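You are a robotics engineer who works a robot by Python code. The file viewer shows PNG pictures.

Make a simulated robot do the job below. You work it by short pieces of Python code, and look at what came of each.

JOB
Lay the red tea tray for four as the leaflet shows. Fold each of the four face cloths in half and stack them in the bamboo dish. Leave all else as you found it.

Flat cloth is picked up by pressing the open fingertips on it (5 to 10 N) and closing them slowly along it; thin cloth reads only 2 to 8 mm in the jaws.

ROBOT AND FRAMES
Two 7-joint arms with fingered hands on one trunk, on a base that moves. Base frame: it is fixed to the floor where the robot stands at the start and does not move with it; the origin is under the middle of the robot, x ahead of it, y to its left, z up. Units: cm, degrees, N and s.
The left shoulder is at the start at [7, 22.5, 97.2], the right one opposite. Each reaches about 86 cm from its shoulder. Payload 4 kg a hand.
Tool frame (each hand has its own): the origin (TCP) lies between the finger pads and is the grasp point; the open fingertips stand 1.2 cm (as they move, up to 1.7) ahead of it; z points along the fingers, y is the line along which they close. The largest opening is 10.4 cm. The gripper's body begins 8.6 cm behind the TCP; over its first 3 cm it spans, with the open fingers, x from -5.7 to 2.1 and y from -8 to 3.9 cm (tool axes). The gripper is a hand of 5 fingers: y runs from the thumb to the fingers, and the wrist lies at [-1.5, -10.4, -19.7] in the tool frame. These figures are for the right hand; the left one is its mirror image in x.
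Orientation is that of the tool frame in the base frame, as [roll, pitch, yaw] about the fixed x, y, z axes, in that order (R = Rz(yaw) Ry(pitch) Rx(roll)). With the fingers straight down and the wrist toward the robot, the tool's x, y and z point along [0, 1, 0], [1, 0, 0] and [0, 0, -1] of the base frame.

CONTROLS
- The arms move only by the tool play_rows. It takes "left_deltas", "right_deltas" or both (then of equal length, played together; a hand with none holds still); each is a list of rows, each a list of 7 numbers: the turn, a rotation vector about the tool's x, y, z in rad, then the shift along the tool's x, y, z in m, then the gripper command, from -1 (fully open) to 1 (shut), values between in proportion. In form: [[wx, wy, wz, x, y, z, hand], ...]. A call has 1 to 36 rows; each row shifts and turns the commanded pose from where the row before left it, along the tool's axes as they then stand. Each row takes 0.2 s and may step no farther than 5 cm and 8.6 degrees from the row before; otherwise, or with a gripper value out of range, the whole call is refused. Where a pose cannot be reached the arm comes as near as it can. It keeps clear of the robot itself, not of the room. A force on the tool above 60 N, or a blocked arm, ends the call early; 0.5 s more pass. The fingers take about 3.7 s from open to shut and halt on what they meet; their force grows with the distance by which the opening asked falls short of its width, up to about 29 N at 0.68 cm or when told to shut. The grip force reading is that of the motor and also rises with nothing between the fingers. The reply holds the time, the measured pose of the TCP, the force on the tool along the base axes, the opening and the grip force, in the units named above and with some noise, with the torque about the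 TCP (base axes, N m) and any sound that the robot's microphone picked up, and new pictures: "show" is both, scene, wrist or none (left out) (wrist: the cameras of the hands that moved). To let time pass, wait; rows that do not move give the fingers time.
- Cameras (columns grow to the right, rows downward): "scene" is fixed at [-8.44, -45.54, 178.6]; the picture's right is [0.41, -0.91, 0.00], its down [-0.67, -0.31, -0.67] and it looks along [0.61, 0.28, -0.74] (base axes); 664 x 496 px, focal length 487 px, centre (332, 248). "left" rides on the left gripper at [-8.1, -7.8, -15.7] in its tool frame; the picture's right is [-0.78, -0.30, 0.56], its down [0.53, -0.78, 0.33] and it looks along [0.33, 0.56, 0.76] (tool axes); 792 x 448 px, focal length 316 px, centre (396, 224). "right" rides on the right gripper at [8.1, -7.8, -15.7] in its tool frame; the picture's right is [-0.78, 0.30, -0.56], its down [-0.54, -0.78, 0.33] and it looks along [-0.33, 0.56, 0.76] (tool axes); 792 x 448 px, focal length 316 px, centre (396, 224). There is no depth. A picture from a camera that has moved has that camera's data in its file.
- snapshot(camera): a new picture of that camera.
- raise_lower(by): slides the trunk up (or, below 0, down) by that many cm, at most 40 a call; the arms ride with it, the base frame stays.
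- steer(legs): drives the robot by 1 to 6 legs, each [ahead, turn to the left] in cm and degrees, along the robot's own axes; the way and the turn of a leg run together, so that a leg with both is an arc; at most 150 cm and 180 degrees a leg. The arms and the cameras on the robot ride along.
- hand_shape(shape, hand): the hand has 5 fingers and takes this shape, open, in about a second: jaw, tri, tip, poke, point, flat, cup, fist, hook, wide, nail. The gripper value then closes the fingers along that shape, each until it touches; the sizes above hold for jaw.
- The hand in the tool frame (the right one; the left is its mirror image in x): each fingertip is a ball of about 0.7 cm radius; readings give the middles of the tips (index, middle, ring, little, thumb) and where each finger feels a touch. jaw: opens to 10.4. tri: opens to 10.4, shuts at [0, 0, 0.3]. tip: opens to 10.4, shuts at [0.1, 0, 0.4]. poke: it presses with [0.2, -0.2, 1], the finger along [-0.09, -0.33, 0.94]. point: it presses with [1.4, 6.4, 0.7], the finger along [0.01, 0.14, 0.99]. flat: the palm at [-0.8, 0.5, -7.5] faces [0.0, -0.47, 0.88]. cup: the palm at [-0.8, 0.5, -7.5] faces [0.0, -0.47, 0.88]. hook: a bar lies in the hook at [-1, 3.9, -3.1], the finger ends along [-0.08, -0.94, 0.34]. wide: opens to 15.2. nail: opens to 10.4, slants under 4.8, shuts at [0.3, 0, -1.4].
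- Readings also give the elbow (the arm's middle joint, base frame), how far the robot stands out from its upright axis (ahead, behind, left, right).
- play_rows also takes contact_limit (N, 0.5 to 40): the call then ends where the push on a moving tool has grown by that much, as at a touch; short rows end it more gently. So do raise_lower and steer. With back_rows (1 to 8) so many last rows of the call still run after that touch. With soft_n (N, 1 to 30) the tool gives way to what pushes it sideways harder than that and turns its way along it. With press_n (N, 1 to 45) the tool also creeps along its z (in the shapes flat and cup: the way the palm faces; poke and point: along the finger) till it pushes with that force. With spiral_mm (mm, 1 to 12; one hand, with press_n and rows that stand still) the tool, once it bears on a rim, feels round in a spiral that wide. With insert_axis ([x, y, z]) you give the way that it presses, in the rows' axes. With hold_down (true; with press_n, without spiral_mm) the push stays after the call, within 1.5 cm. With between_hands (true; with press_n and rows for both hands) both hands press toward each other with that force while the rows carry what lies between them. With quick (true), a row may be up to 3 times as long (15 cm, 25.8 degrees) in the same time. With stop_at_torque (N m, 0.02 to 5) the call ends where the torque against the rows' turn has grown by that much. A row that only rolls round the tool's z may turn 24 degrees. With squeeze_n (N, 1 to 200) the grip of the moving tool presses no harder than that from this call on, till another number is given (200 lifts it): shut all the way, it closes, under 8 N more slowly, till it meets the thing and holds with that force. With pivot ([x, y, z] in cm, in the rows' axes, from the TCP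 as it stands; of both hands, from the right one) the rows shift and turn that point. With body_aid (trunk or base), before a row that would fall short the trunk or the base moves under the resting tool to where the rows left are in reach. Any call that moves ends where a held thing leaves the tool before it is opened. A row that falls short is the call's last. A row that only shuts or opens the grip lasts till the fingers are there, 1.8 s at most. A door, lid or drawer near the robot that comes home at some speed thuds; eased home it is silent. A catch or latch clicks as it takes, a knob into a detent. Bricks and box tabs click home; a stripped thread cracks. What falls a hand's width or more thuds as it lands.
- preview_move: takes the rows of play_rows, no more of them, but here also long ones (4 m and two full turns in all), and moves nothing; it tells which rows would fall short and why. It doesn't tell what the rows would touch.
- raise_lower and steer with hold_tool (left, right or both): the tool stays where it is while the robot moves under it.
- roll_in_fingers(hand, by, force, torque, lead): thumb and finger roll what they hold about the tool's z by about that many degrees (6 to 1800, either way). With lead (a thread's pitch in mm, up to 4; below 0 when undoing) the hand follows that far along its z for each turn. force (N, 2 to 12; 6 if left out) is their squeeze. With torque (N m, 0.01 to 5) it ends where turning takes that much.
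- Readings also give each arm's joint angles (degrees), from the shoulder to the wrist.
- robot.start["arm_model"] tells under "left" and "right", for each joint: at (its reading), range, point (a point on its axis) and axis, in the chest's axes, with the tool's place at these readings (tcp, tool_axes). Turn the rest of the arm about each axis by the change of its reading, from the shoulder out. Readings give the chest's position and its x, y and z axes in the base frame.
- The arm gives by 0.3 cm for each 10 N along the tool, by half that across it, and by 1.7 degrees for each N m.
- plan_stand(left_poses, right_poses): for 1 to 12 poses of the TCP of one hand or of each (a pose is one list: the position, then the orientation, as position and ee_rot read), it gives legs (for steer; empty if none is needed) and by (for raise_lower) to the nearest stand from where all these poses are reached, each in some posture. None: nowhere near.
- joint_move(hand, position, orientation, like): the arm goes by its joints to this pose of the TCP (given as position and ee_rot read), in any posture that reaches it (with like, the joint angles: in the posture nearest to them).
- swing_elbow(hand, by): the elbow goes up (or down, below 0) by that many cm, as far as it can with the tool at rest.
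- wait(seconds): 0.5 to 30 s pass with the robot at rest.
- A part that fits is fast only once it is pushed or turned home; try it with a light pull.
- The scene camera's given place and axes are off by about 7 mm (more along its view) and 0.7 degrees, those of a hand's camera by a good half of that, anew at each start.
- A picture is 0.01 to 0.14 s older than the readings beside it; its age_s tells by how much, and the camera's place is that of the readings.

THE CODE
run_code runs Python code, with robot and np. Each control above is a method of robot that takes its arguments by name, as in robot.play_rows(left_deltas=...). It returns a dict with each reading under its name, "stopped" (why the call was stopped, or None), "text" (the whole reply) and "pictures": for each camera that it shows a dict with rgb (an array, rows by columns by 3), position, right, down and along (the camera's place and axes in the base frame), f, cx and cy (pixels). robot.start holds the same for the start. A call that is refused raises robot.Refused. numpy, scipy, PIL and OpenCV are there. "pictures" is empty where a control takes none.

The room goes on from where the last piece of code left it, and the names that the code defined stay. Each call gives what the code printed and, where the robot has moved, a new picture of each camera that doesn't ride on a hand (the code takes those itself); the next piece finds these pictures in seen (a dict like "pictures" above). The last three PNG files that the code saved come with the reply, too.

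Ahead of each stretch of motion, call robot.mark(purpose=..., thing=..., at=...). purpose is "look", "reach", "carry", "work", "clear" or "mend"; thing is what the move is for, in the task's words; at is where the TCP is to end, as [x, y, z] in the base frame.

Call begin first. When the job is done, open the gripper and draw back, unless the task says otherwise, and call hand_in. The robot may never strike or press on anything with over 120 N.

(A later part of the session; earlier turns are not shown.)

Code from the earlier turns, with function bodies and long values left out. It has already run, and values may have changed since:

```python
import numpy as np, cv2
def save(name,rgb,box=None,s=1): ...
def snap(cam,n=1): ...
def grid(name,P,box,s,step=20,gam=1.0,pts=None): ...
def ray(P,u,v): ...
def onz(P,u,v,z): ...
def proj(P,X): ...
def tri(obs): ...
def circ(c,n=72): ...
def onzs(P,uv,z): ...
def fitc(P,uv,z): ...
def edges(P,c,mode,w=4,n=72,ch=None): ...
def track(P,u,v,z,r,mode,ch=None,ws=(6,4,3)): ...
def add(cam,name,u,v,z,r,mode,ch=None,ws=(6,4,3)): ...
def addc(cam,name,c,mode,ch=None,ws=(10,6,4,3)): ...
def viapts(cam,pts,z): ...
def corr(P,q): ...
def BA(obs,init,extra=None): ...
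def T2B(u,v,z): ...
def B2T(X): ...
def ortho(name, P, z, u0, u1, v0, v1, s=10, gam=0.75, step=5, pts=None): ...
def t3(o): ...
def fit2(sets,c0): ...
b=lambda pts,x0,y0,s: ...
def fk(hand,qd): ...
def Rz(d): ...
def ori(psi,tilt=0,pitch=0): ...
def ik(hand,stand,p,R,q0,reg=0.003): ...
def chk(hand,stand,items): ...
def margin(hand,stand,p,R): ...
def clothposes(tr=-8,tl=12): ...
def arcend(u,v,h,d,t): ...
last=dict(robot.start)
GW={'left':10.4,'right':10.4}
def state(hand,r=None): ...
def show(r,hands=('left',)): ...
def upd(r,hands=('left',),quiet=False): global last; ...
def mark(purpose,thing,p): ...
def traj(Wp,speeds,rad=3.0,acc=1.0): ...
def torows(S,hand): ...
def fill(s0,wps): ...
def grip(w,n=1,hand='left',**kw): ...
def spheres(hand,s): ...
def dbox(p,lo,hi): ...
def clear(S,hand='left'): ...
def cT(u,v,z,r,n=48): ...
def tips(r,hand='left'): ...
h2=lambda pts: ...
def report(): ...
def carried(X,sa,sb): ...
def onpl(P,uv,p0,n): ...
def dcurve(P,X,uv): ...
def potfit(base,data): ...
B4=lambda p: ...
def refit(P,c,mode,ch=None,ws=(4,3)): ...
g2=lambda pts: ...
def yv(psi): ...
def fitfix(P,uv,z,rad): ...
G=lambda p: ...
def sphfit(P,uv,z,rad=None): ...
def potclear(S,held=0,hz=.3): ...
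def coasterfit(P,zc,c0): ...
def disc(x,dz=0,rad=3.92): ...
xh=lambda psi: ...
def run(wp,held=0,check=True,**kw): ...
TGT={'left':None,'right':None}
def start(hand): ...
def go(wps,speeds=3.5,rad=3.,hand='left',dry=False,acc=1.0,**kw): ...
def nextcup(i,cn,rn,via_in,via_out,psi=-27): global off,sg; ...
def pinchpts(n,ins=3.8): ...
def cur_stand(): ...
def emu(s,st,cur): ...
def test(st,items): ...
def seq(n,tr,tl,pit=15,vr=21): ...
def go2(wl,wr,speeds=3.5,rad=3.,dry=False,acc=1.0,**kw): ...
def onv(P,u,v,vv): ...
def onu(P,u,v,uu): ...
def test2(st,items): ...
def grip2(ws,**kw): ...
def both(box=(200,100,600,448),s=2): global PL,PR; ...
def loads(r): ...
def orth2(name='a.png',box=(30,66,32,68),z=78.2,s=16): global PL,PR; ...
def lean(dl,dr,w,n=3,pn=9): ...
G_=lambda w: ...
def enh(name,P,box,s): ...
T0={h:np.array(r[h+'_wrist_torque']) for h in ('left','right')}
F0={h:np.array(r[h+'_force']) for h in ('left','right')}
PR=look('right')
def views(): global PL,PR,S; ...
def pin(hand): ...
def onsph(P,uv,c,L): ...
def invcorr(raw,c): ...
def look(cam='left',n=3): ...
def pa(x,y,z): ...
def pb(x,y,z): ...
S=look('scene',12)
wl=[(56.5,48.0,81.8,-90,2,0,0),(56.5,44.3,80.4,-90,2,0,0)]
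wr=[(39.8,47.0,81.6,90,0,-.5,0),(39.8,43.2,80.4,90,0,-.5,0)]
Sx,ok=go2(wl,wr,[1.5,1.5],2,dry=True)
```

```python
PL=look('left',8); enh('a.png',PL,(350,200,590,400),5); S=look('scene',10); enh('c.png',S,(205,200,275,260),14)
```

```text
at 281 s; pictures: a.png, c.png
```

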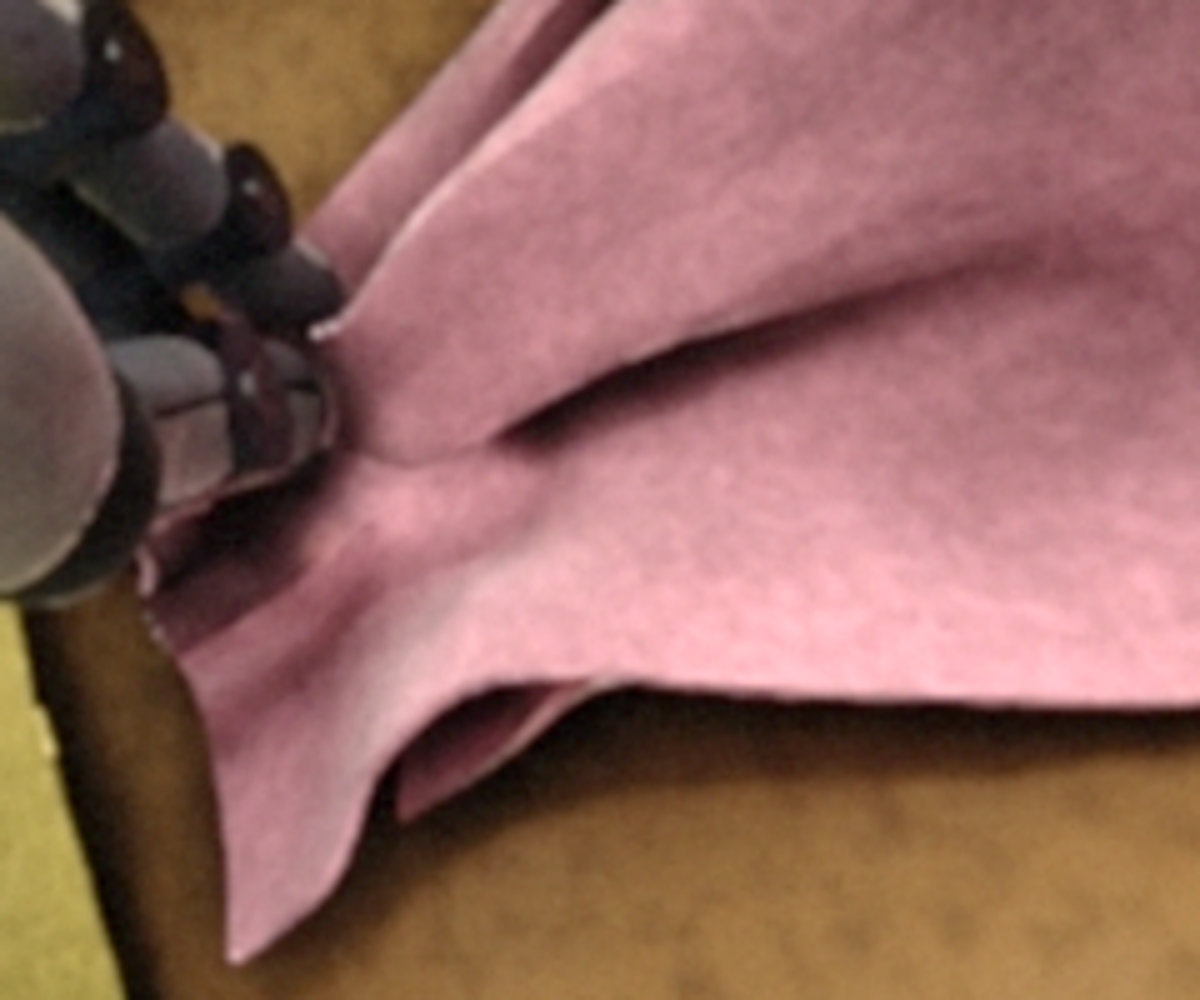

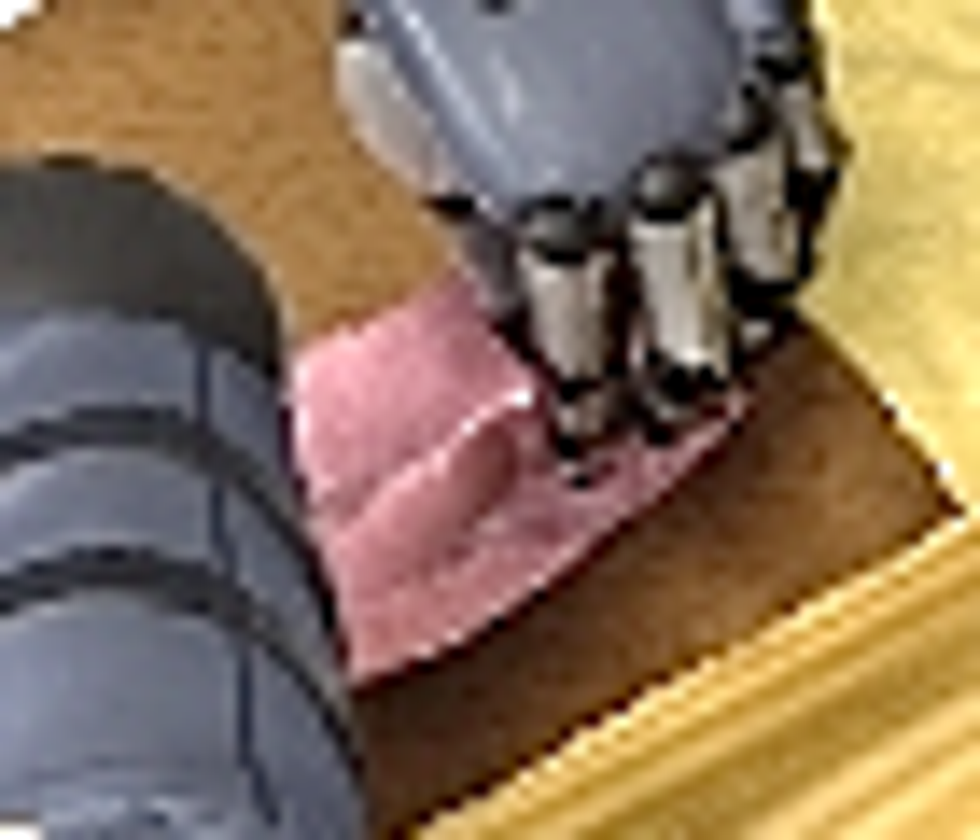

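```python
wr=[(39.8,42.5,86,90,0,0,4.5),(39.8,50,84,90,0,0,4),(39.8,50,79.3,90,0,0,4),(40.5,44,99,90,0,0,0),(41,33,98,90,0,0,0),(41,20,87,90,0,5,0),(41,28,81,90,0,0,0)]
wl=[(56.5,43,86,-90,2,0,4.5),(56.5,47,84,-90,2,0,4),(56.5,47,79.3,-90,2,0,4),(57.5,44,99,-90,5,0,0),(58,33,98,-90,5,0,0),(58,20,87,-90,5,-10,0),(58,28,81,-90,4,0,0)]
def pv(wl,wr):
    Ls=fill(start('left'),wl); Rs=fill(start('right'),wr)
    t=robot.preview_move(left_deltas=torows(np.array(Ls),'left'),right_deltas=torows(np.array(Rs),'right'))['text']
    print('\n'.join(x for x in t.split('\n') if 'fingertips' not in x))
pv(wl,wr)
for z in (79,80,81,82): print(z,[B2T(onz(PL,350+x/5,200+y/5,z)).round(1).tolist() for x,y in ((235,965),(380,775),(500,682),(800,700),(405,822),(600,690))])
```

```text
every row is in reach
79 [[59.8, 50.1, 79.0], [57.2, 49.0, 79.0], [55.4, 48.7, 79.0], [52.5, 50.1, 79.0], [57.1, 49.6, 79.0], [54.4, 49.2, 79.0]]
80 [[59.1, 50.3, 80.0], [56.6, 49.2, 80.0], [55.0, 49.0, 80.0], [52.3, 50.3, 80.0], [56.5, 49.8, 80.0], [54.0, 49.4, 80.0]]
81 [[58.4, 50.4, 81.0], [56.1, 49.4, 81.0], [54.5, 49.2, 81.0], [52.0, 50.4, 81.0], [56.0, 49.9, 81.0], [53.6, 49.7, 81.0]]
82 [[57.6, 50.6, 82.0], [55.5, 49.7, 82.0], [54.1, 49.4, 82.0], [51.7, 50.6, 82.0], [55.5, 50.1, 82.0], [53.2, 49.9, 82.0]]
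at 281 s; pictures: scene
```

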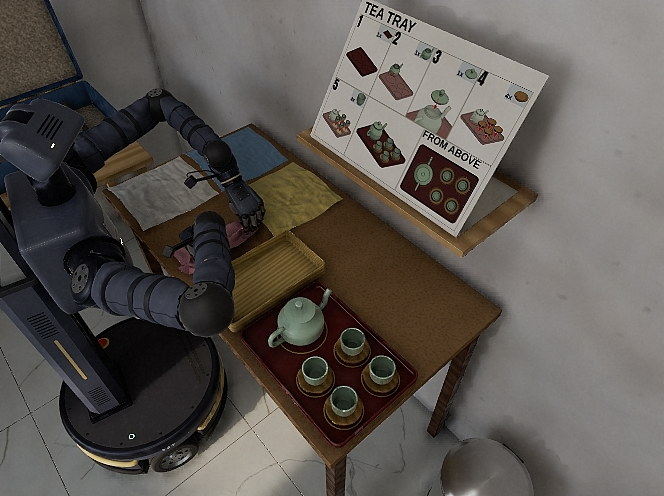

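```python
mark('mend','pink face cloth',(39.8,49.5,86))
wl=[(56.5,43.0,80.6,-90,2,0,4.0),(56.5,43.0,86.3,-90,2,0,4.0),(56.5,48,86.3,-90,2,0,4.0)]
wr=[(39.8,42.2,80.6,90,0,-.5,4.0),(39.8,42.2,86.3,90,0,-.5,4.0),(39.8,49.5,86.3,90,0,-.5,4.0)]
r=go2(wl,wr,[0.2,2,2.5],[0.3,2.0])
views(); orth2('b.png',(31,65,34,62),78.3,22); enh('c.png',S,(160,190,280,290),8)
```

```text
t 284.1 stopped: None
left [ 56.54  48.01  86.26 -89.91   2.     0.  ] w 3.96 gf 0.1 F [ 1.3 -0.6 -2. ] el [ 56.  89. 103.] q [100.7, 30.3, -87.0, 110.1, 99.0, -57.7, 1.0]
right [39.79 49.56 86.3  89.99 -0.1  -0.3 ] w 3.86 gf 0.0 F [-0.5 -0.2 -0.1] el [ 30.  12. 115.] q [-42.8, 136.9, 60.9, 138.8, 136.1, -36.2, -30.1]
   left joints allow a turn about the tool's z of : [170.0, -100.0]
   right joints allow a turn about the tool's z of : [10.0, -50.0]
   stops so far : 1
at 284 s; pictures: scene, a.png, b.png, c.png
```

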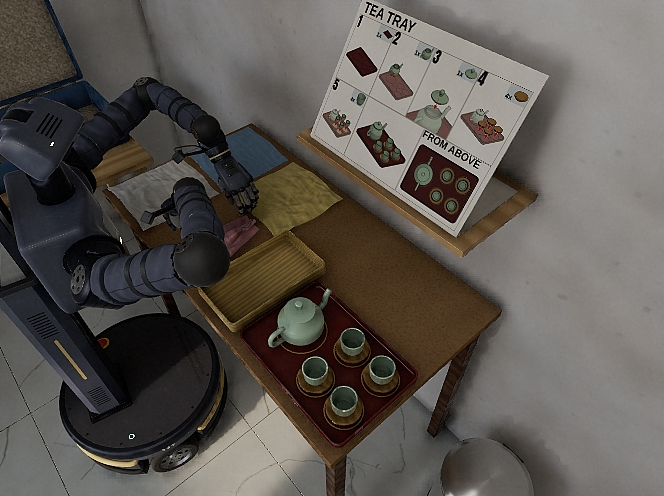

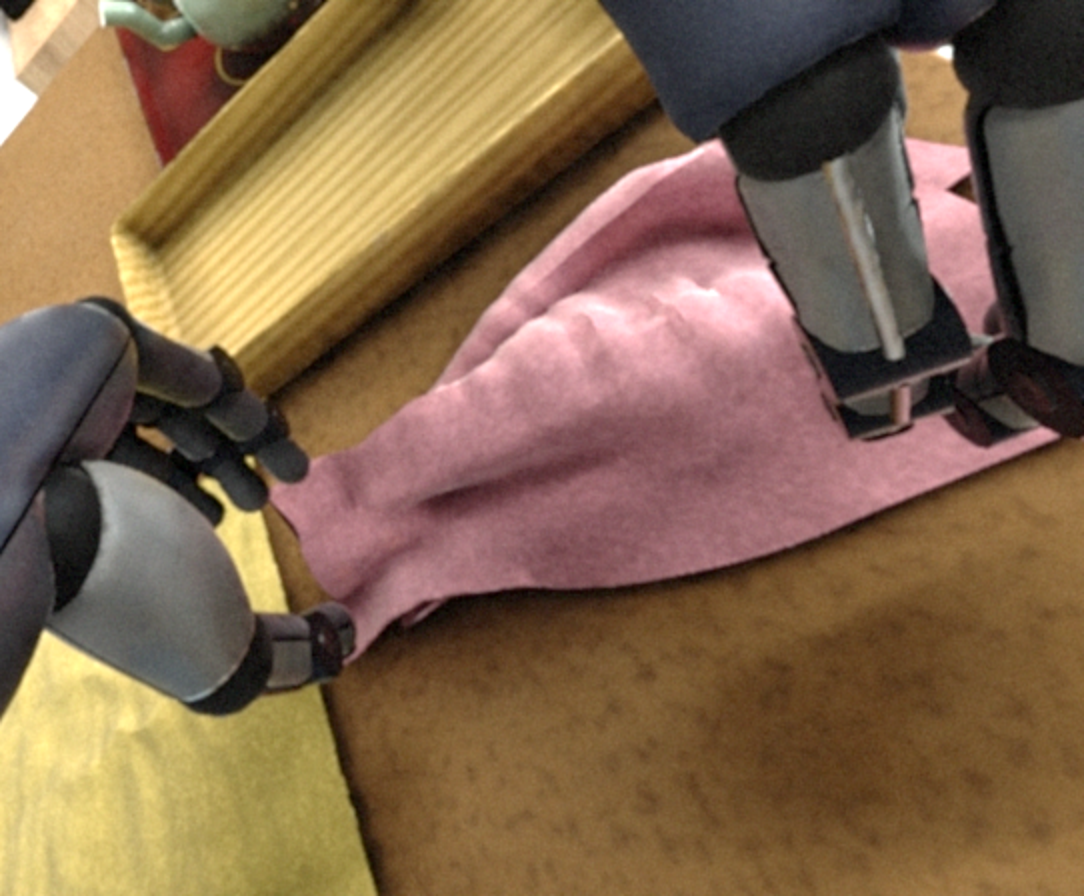

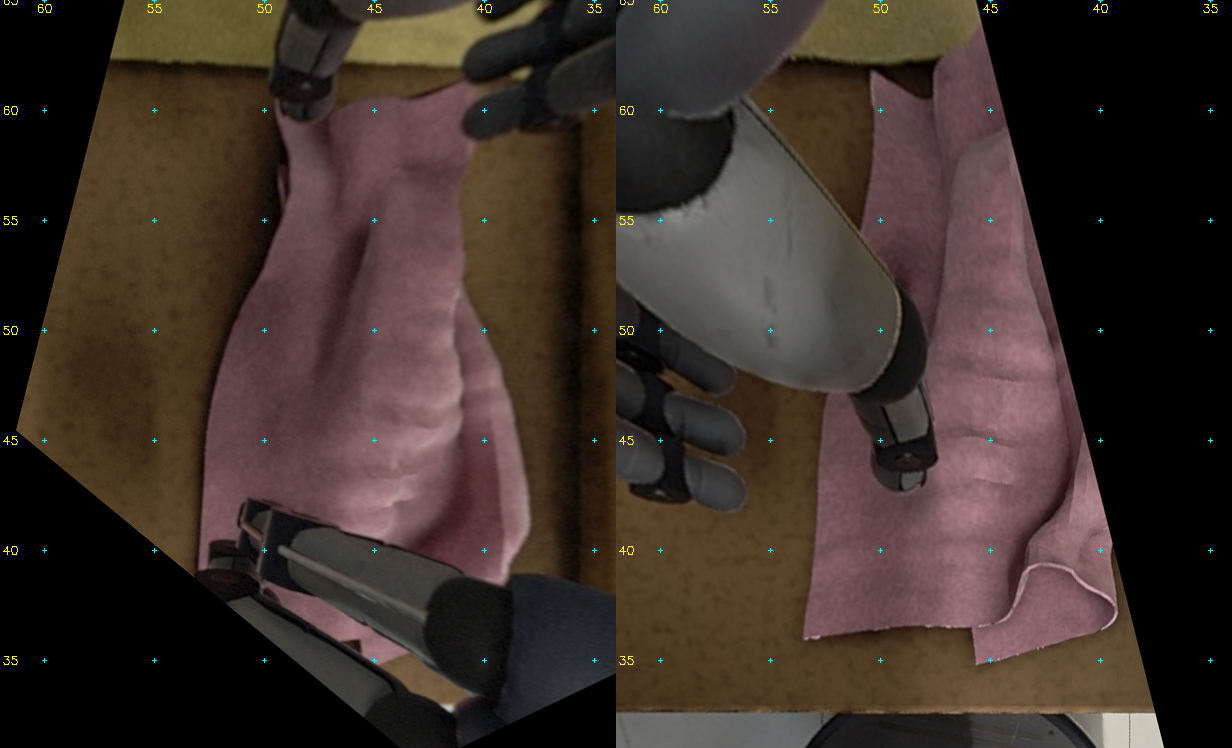

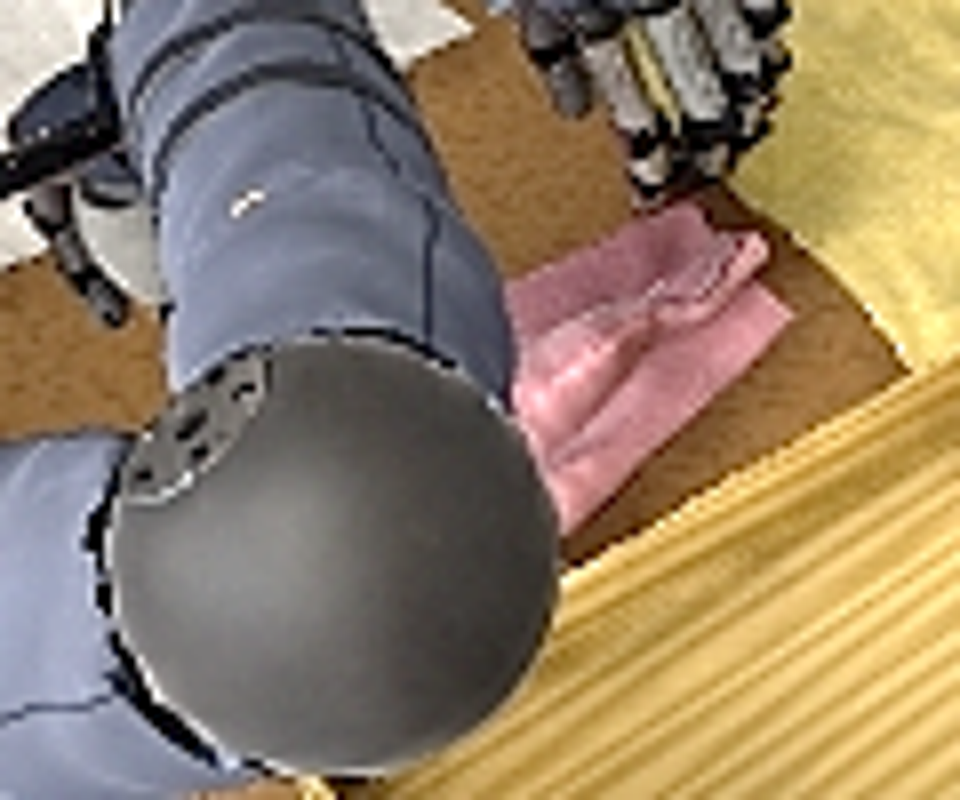

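```python
PL=look('left',8); PR=look('right',8); S=look('scene',10)
grid('a.png',PL,(380,220,560,350),6,step=10); grid('b.png',PR,(470,220,620,400),6,step=10); grid('c.png',S,(215,205,270,255),18,step=5)
```

```text
at 284 s; pictures: a.png, b.png, c.png
```

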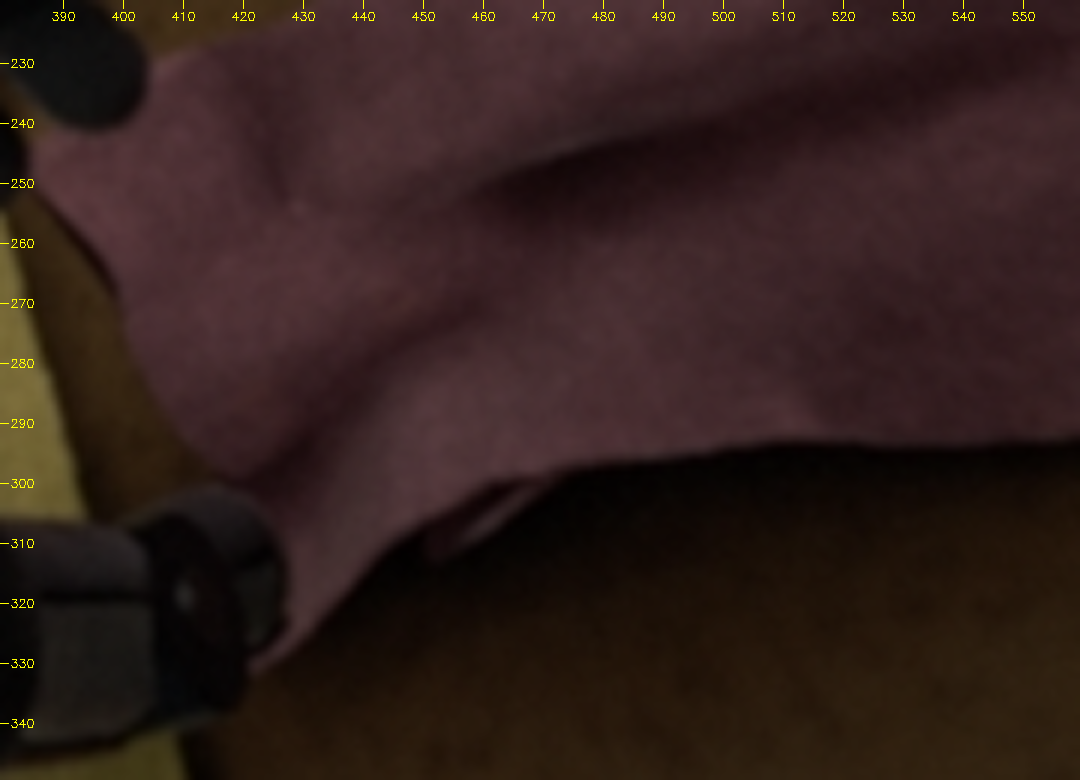

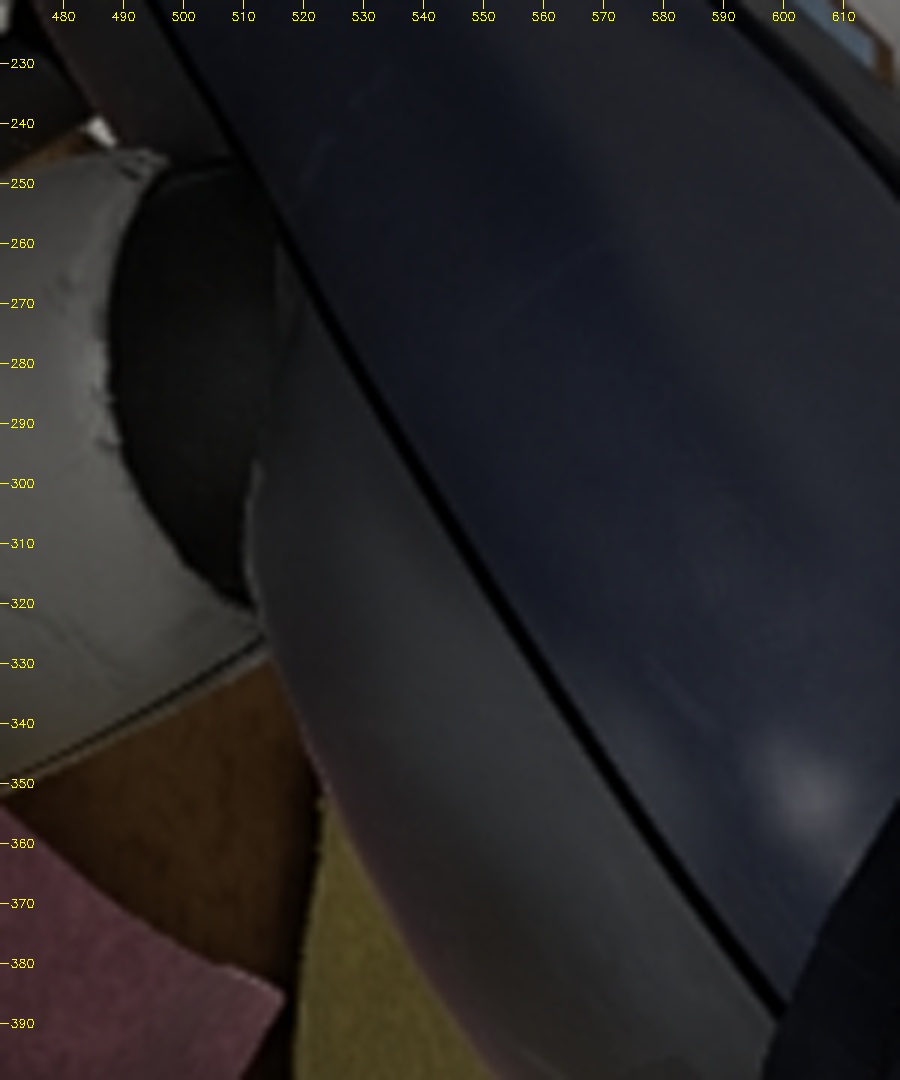

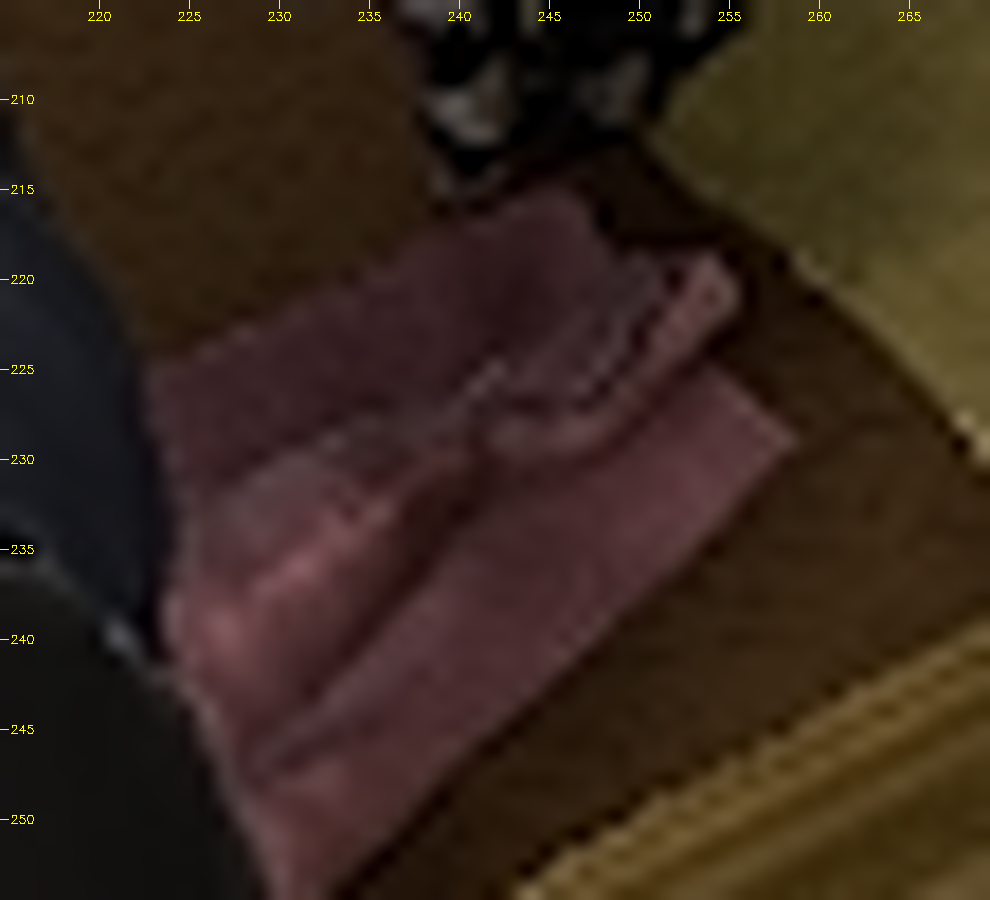

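```python
print('corner',t3([(PL,421,332),(PR,517,385.5),(S,246,215.3)]))
def curve_tri(P1,pts1,P2,poly2):
    poly2=np.array(poly2,float); D=np.vstack([np.linspace(a,b_,30) for a,b_ in zip(poly2[:-1],poly2[1:])])
    for p in pts1:
        zs=np.arange(77.5,85,.05); ds=[np.linalg.norm(D-np.ravel(proj(P2,onz(P1,*p,z)))[:2],axis=1).min() for z in zs]; i=int(np.argmin(ds))
        print(p,B2T(onz(P1,*p,zs[i])).round(1),round(ds[i],2))
eL=[(430,326),(445,309),(460,301),(480,297),(510,293),(550,293)]
curve_tri(PL,eL,PR,[(517,385.5),(505,380),(490,371),(470,353),(455,341)])
curve_tri(PL,eL,S,[(246,215.3),(240,216.5),(235,219.5),(230,221.5),(223,225),(215,229)])
print('bottom corner',[B2T(onz(PL,452,313,z)).round(1) for z in (78.3,79)],[B2T(onz(PL,472,300,z)).round(1) for z in (78.3,79)])
print('fin',t3([(PL,384,247),(S,254,219)]),'skirt',B2T(onz(S,258.5,229,78.5)).round(1),B2T(onz(S,233,254,78.5)).round(1))
```

```text
corner (array([59.9, 49.8, 79.5]), [array([-0.3, -0.6]), array([-2.2,  0.1]), array([ 0.1, -0.7])])
(430, 326) [58.9 49.8 79.6] 0.16
(445, 309) [56.9 49.5 80.4] 0.21
(460, 301) [55.6 49.5 80.5] 0.32
(480, 297) [54.3 49.9 80.2] 0.34
(510, 293) [52.5 50.4 79.8] 0.03
(550, 293) [50.3 51.5 79.5] 14.62
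(430, 326) [58.9 49.8 79.6] 0.06
(445, 309) [57.  49.5 80.3] 0.06
(460, 301) [55.7 49.5 80.3] 0.08
(480, 297) [54.3 49.9 80.2] 0.07
(510, 293) [52.5 50.4 79.7] 0.06
(550, 293) [50.4 51.4 78.8] 0.05
bottom corner [array([57.4, 49.3, 78.3]), array([57.2, 49.5, 79. ])] [array([55.5, 49.2, 78.3]), array([55.3, 49.4, 79. ])]
fin (array([58.8, 43.6, 82.8]), [array([-1.3,  0.5]), array([-0.2,  0.3])]) skirt [59.7 43.4 78.5] [48.8 40.1 78.5]
at 284 s; pictures: none, as the robot has not moved
```

```python
mark('mend','pink face cloth',(56.6,48.6,80.1))
wl=[(56.6,49.25,83.5,-90,2,0,2.2),(56.6,49.25,80.1,-90,2,0,2.2)]
wr=[(39.8,50.2,84.5,90,0,-.5,3.0),(39.8,50.3,83,90,0,-.5,3.0)]
r=go2(wl,wr,[1.2,1.0],1.0)
PL=look('left',5); PR=look('right',5)
enh('a.png',PL,(330,200,590,400),4); enh('b.png',PR,(250,100,650,448),2.5)
```

```text
t 286.0 stopped: None
left [ 56.65  49.27  80.08 -90.01   2.     0.  ] w 2.25 gf 0.0 F [-0.3 -0.8 -0.9] el [ 56.  91. 100.] q [95.1, 32.9, -91.6, 113.3, 91.8, -52.4, 0.9]
right [39.9  50.32 83.03 89.99 -0.1  -0.4 ] w 3.06 gf 0.0 F [-0.8 -0.5  0. ] el [ 32.  13. 116.] q [-45.2, 141.0, 56.2, 140.1, 130.1, -28.9, -28.1]
   left joints allow a turn about the tool's z of : [170.0, -90.0]
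   right joints allow a turn about the tool's z of : [10.0, -40.0]
   stops so far : 1
at 286 s; pictures: scene, a.png, b.png
```

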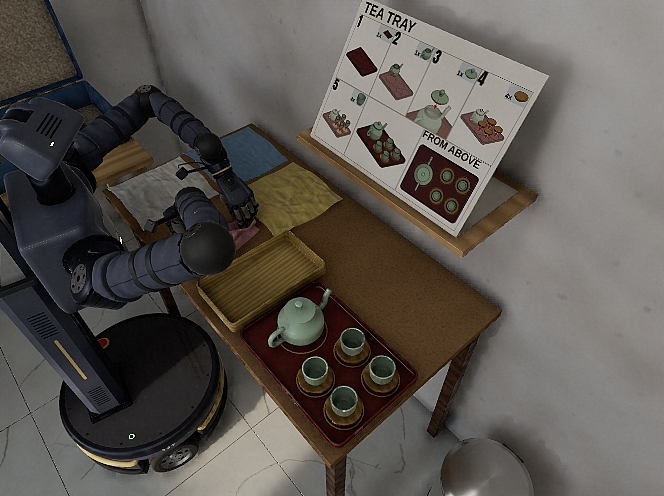

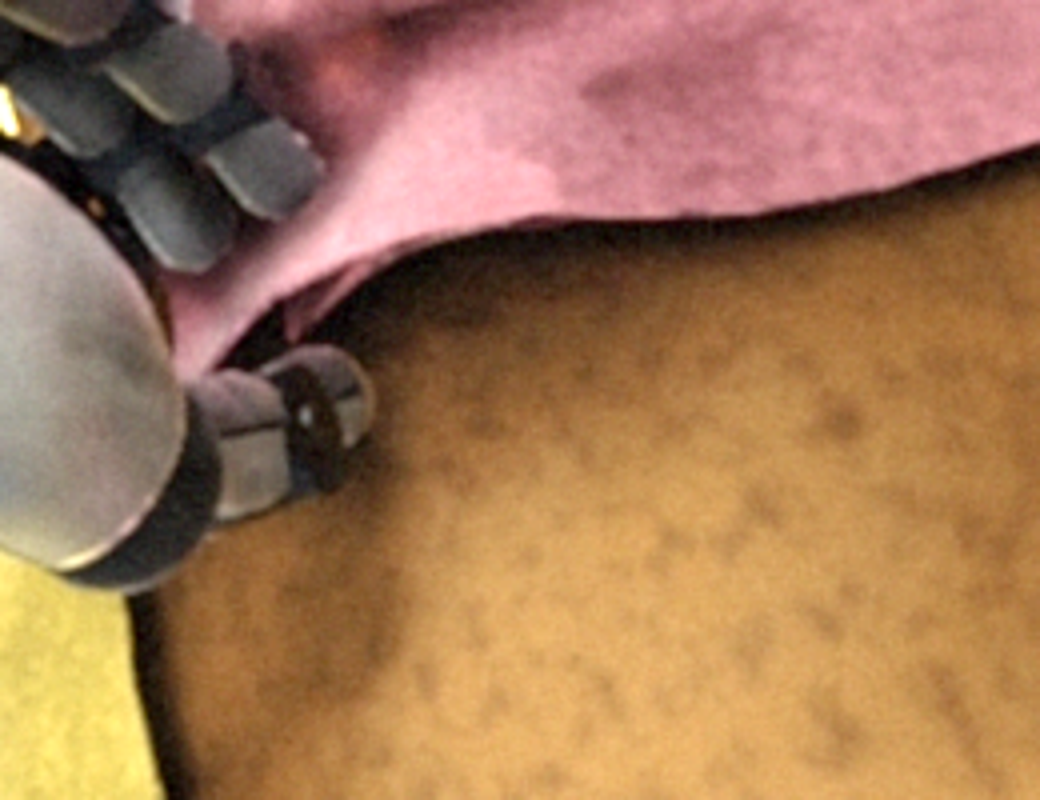

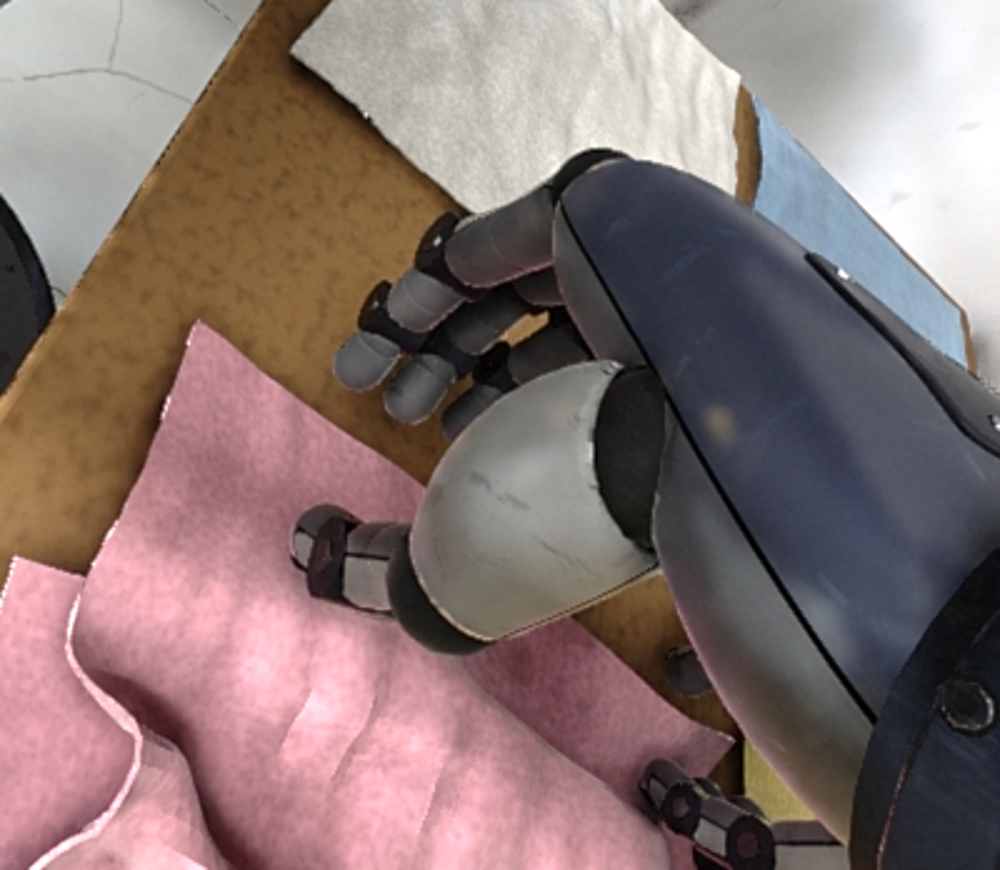

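```python
mark('mend','pink face cloth',(58.6,49.3,79.6))
r=go([(57.0,49.3,81.4,-90,4,0,2.4),(58.5,49.35,81.4,-90,5,0,2.4),(58.6,49.4,79.6,-90,5,0,2.4)],[1.0,1.0,.8],.7,hand='left')
PL=look('left',5); PR=look('right',5)
enh('a.png',PL,(330,200,590,400),4); enh('b.png',PR,(450,330,650,448),5)
```

```text
t 287.6 stopped: None
left [ 58.61  49.35  79.62 -90.01   4.9   -0.1 ] w 2.46 gf 0.0 F [ 0.9 -1.  -0.7] el [ 56.  91. 100.] q [94.4, 33.1, -91.8, 111.7, 89.4, -52.0, -1.2]
   left joints allow a turn about the tool's z of : [170.0, -90.0]
   stops so far : 1
at 288 s; pictures: scene, a.png, b.png
```

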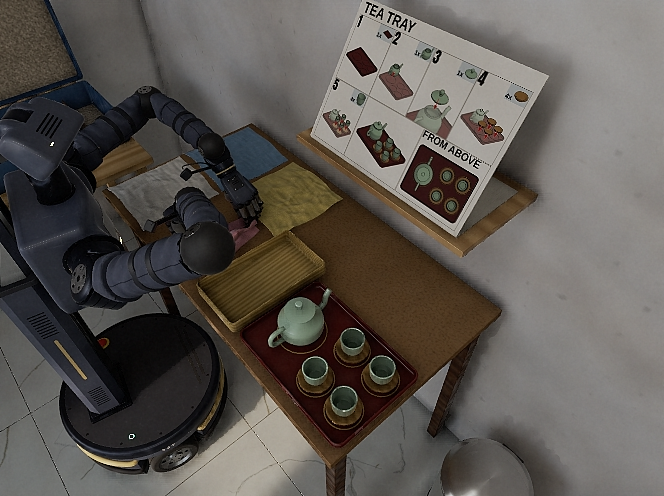

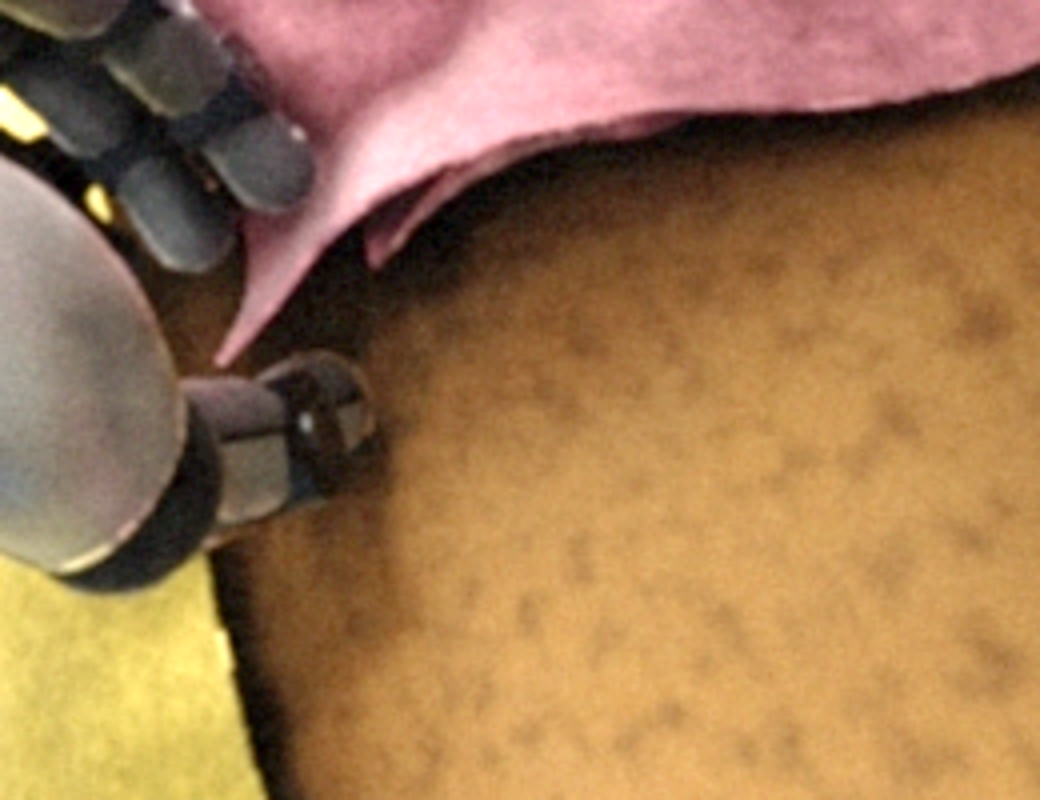

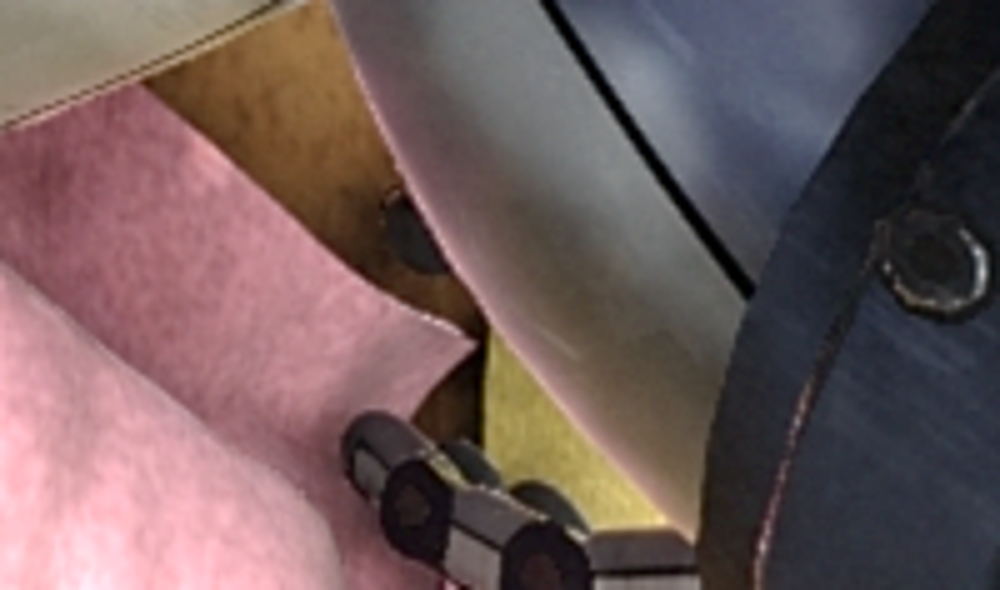

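```python
rows=[[0,0,0,0,0.0022,0,1]]*4+[[0,0,0,0,0,0,1]]*2
r=robot.play_rows(left_deltas=rows); GW['left']=0; TGT['left']=None; upd(r,('left',))
print(last['left_fingertips'])
PL=look('left',5); PR=look('right',5)
enh('a.png',PL,(330,200,590,400),4); enh('b.png',PR,(450,330,650,448),5); orth2('c.png',(31,65,34,62),78.3,22)
```

```text
t 289.3 stopped: None
left [ 58.57  48.47  79.58 -90.01   4.9   -0.1 ] w 0.0 gf 29.6 F [ 1.2 -0.5 -1.8] el [ 56.  90. 100.] q [94.3, 31.5, -91.7, 110.7, 88.9, -52.0, -0.5]
   left_mean force : [0.92, -0.94, -1.76]
   right_mean force : [-0.83, -0.21, 0.0]
   left joints allow a turn about the tool's z of : [170.0, -90.0]
   stops so far : 1
[[-0.62, 0.13, 0.27], [1.11, 0.12, 0.34], [2.81, -0.08, -0.06], [4.33, 0.09, -1.15], [0.12, -0.92, 0.45]]
at 291 s; pictures: scene, a.png, b.png, c.png
```

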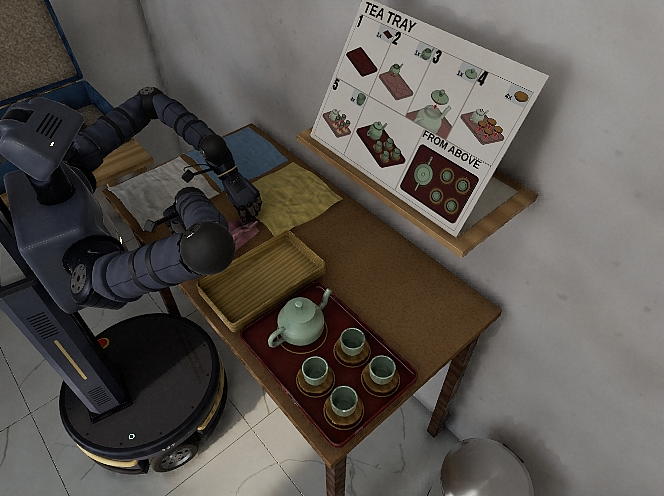

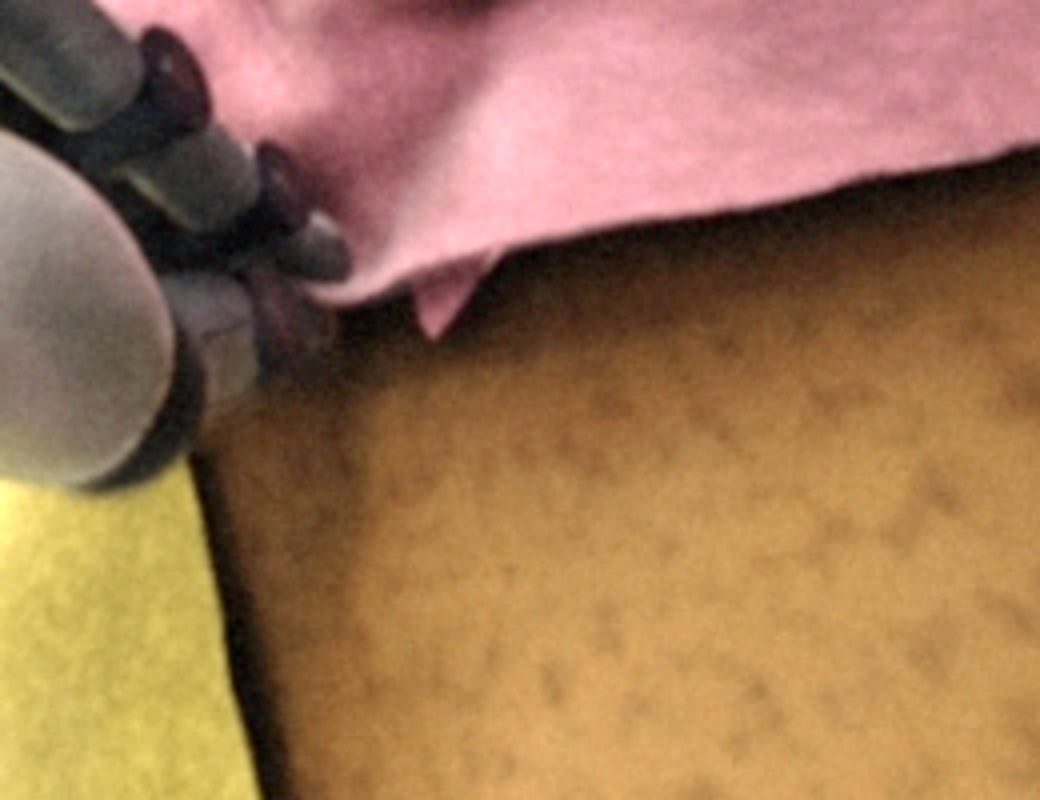

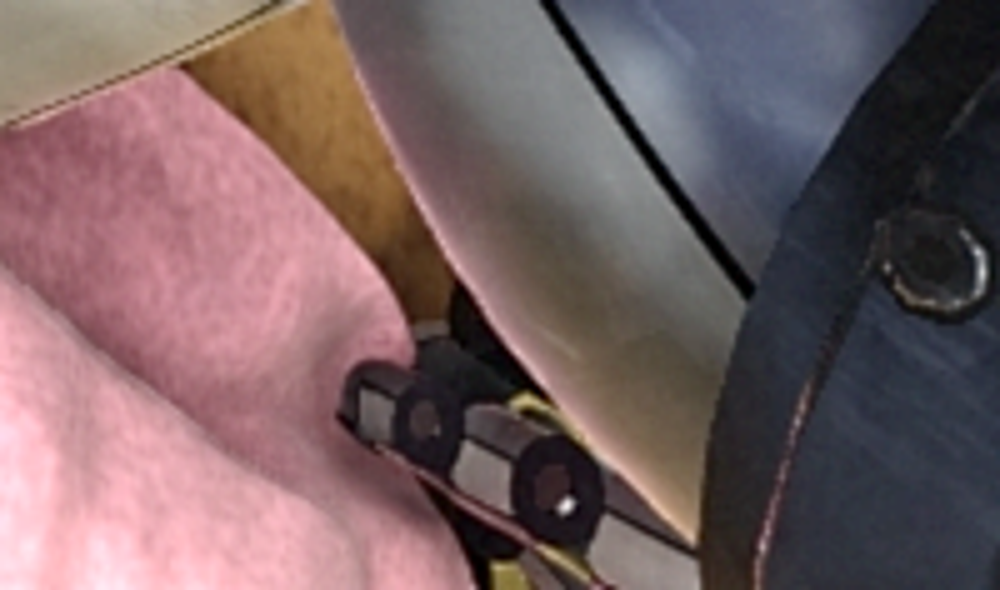

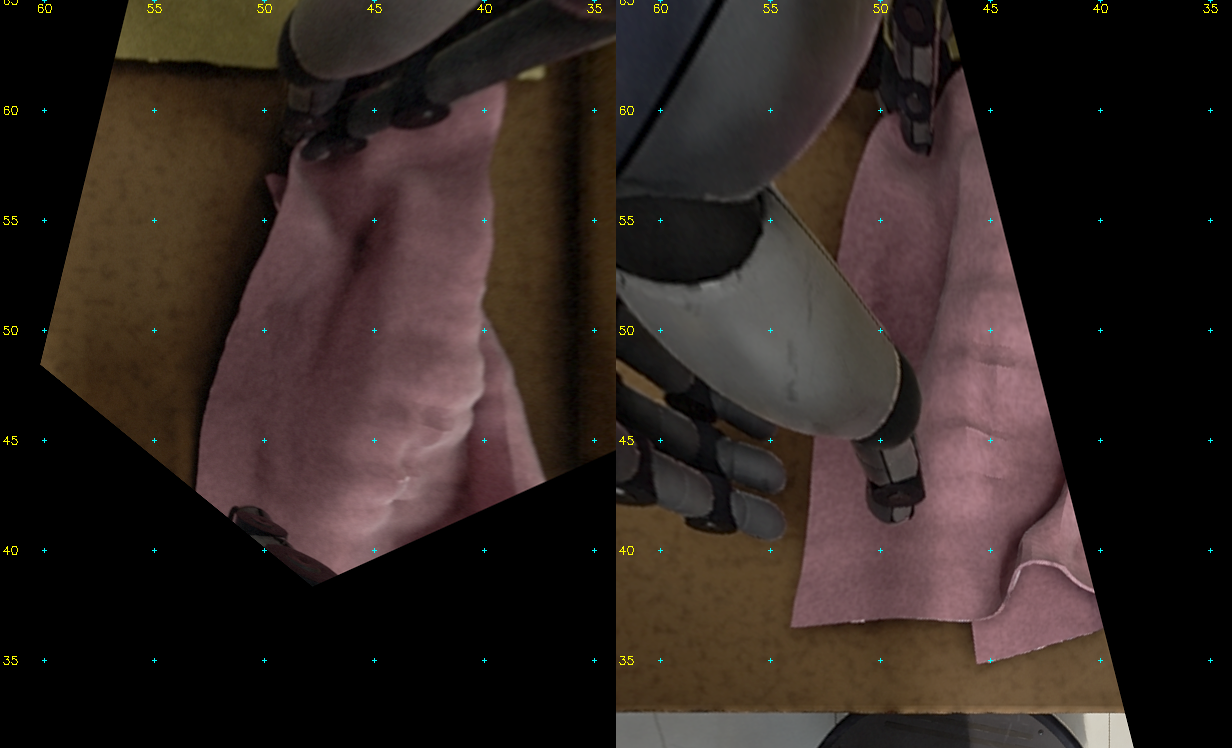

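```python
wr=[(39.3,51.1,82,90,0,-.5,2.8),(39.3,51.1,79.45,90,0,-.5,2.8)]
go(wr,[1.2,1.0],1.0,hand='right',dry=True)
mark('mend','pink face cloth',(39.3,51.1,79.2))
r=go(wr,[1.2,1.0],1.0,hand='right')
F0['right']=np.array(r['right_force']); T0['right']=np.array(r['right_wrist_torque'])
r=grip(2.8,3,'right',press_n=7); TGT['right']=None
loads(r)
```

```text
5 every row is in reach
right fingertips at the last pose, as now bent (base frame): [[57.4, 32.4, 79.1], [59.0, 31.7, 79.1], [60.5, 31.0, 79.5], [62.0, 30.6, 80.7], [56.1, 28.1, 79.1]]
t 292.0 stopped: None
right [39.31 51.15 79.46 89.99  0.2  -0.7 ] w 2.94 gf 0.1 F [-1.   0.8  0.8] el [ 35.  15. 115.] q [-48.5, 145.6, 51.5, 141.6, 119.9, -20.9, -21.8]
   right joints allow a turn about the tool's z of : [0.0, -30.0]
   stops so far : 1
t 292.8 stopped: None
right [39.32 51.11 79.22 89.99  0.2  -0.6 ] w 2.99 gf 0.2 F [-0.4  0.1  6.7] el [ 35.  15. 115.] q [-48.5, 146.0, 51.0, 141.7, 119.2, -20.4, -21.5]
   left_mean force : [1.01, -0.74, -1.78]
   right_mean force : [-0.39, 0.78, 2.9]
   right joints allow a turn about the tool's z of : [0.0, -30.0]
   stops so far : 1
left dF tool [ 1.7 -0.2  1.2] dT tool [-0.15 -0.38  0.25] tips [[0.26, 0.48], [-0.37, 0.22], [-0.44, 0.19]]
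right dF tool [-0.6 -0.5 -5.9] dT tool [ 0.15  0.07 -0.01] tips [[2.09, 0.43], [2.12, 0.39], [-2.27, 0.27]]
at 293 s; pictures: scene
```

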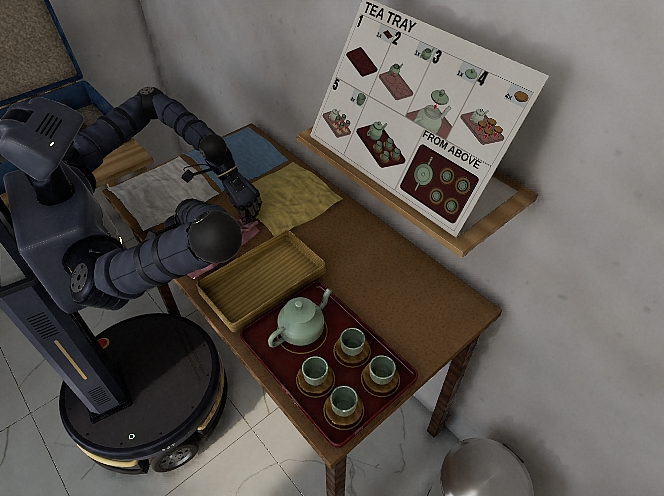

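```python
print(last['text'])
PR=look('right',5); enh('b.png',PR,(250,130,520,380),4)
```

```text
time: 292.8
left_position: [73.43, 19.72, 79.6]
left_ee_rot: [179.9, -5.0, -24.6]
left_force: [1.0, -0.8, -1.8]
left_mean force: [1.01, -0.74, -1.78]
left_wrist_torque: [0.04, 0.54, -0.06]
left_width: 0.0
left_grasp_force: 29.1
left_shape: jaw
left_fingertips: [[-0.62, 0.26, 0.48], [1.22, -0.37, 0.22], [2.81, -0.08, -0.06], [4.33, 0.09, -1.15], [0.06, -0.44, 0.19]]
left_joint angles: [94.3, 31.6, -91.8, 110.7, 88.9, -52.0, -0.5]
left_elbow: [88.5, 58.5, 99.7]
right_position: [57.02, 30.12, 79.22]
right_ee_rot: [179.4, -0.2, 155.4]
right_force: [-0.3, 0.3, 6.7]
right_mean force: [-0.39, 0.78, 2.9]
right_wrist_torque: [-0.38, 0.08, 0.03]
right_width: 2.99
right_grasp_force: 0.2
right_shape: jaw
right_fingertips: [[0.57, 2.09, 0.43], [-1.06, 2.12, 0.39], [-2.81, 2.1, 0.03], [-4.2, 2.4, -1.18], [-0.1, -2.27, 0.27]]
right_joint angles: [-48.5, 146.0, 51.0, 141.7, 119.2, -20.4, -21.5]
right_elbow: [38.0, -1.1, 115.3]
right joints allow a turn about the tool's z of: [0.0, -30.0]
trunk travel left (down, up): [-47.0, 47.0]
robot x, y, heading: [36.66, 48.07, -35.3]
stands out: [52.0, 27.0, 44.0, 47.0]
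chest position: [37.03, 48.01, 97.56]
chest axes: [[0.8188, -0.5741, 0.0003], [0.5741, 0.8188, 0.0001], [-0.0003, 0.0001, 1.0]]
stops so far: 1
at 293 s; pictures: b.png
```

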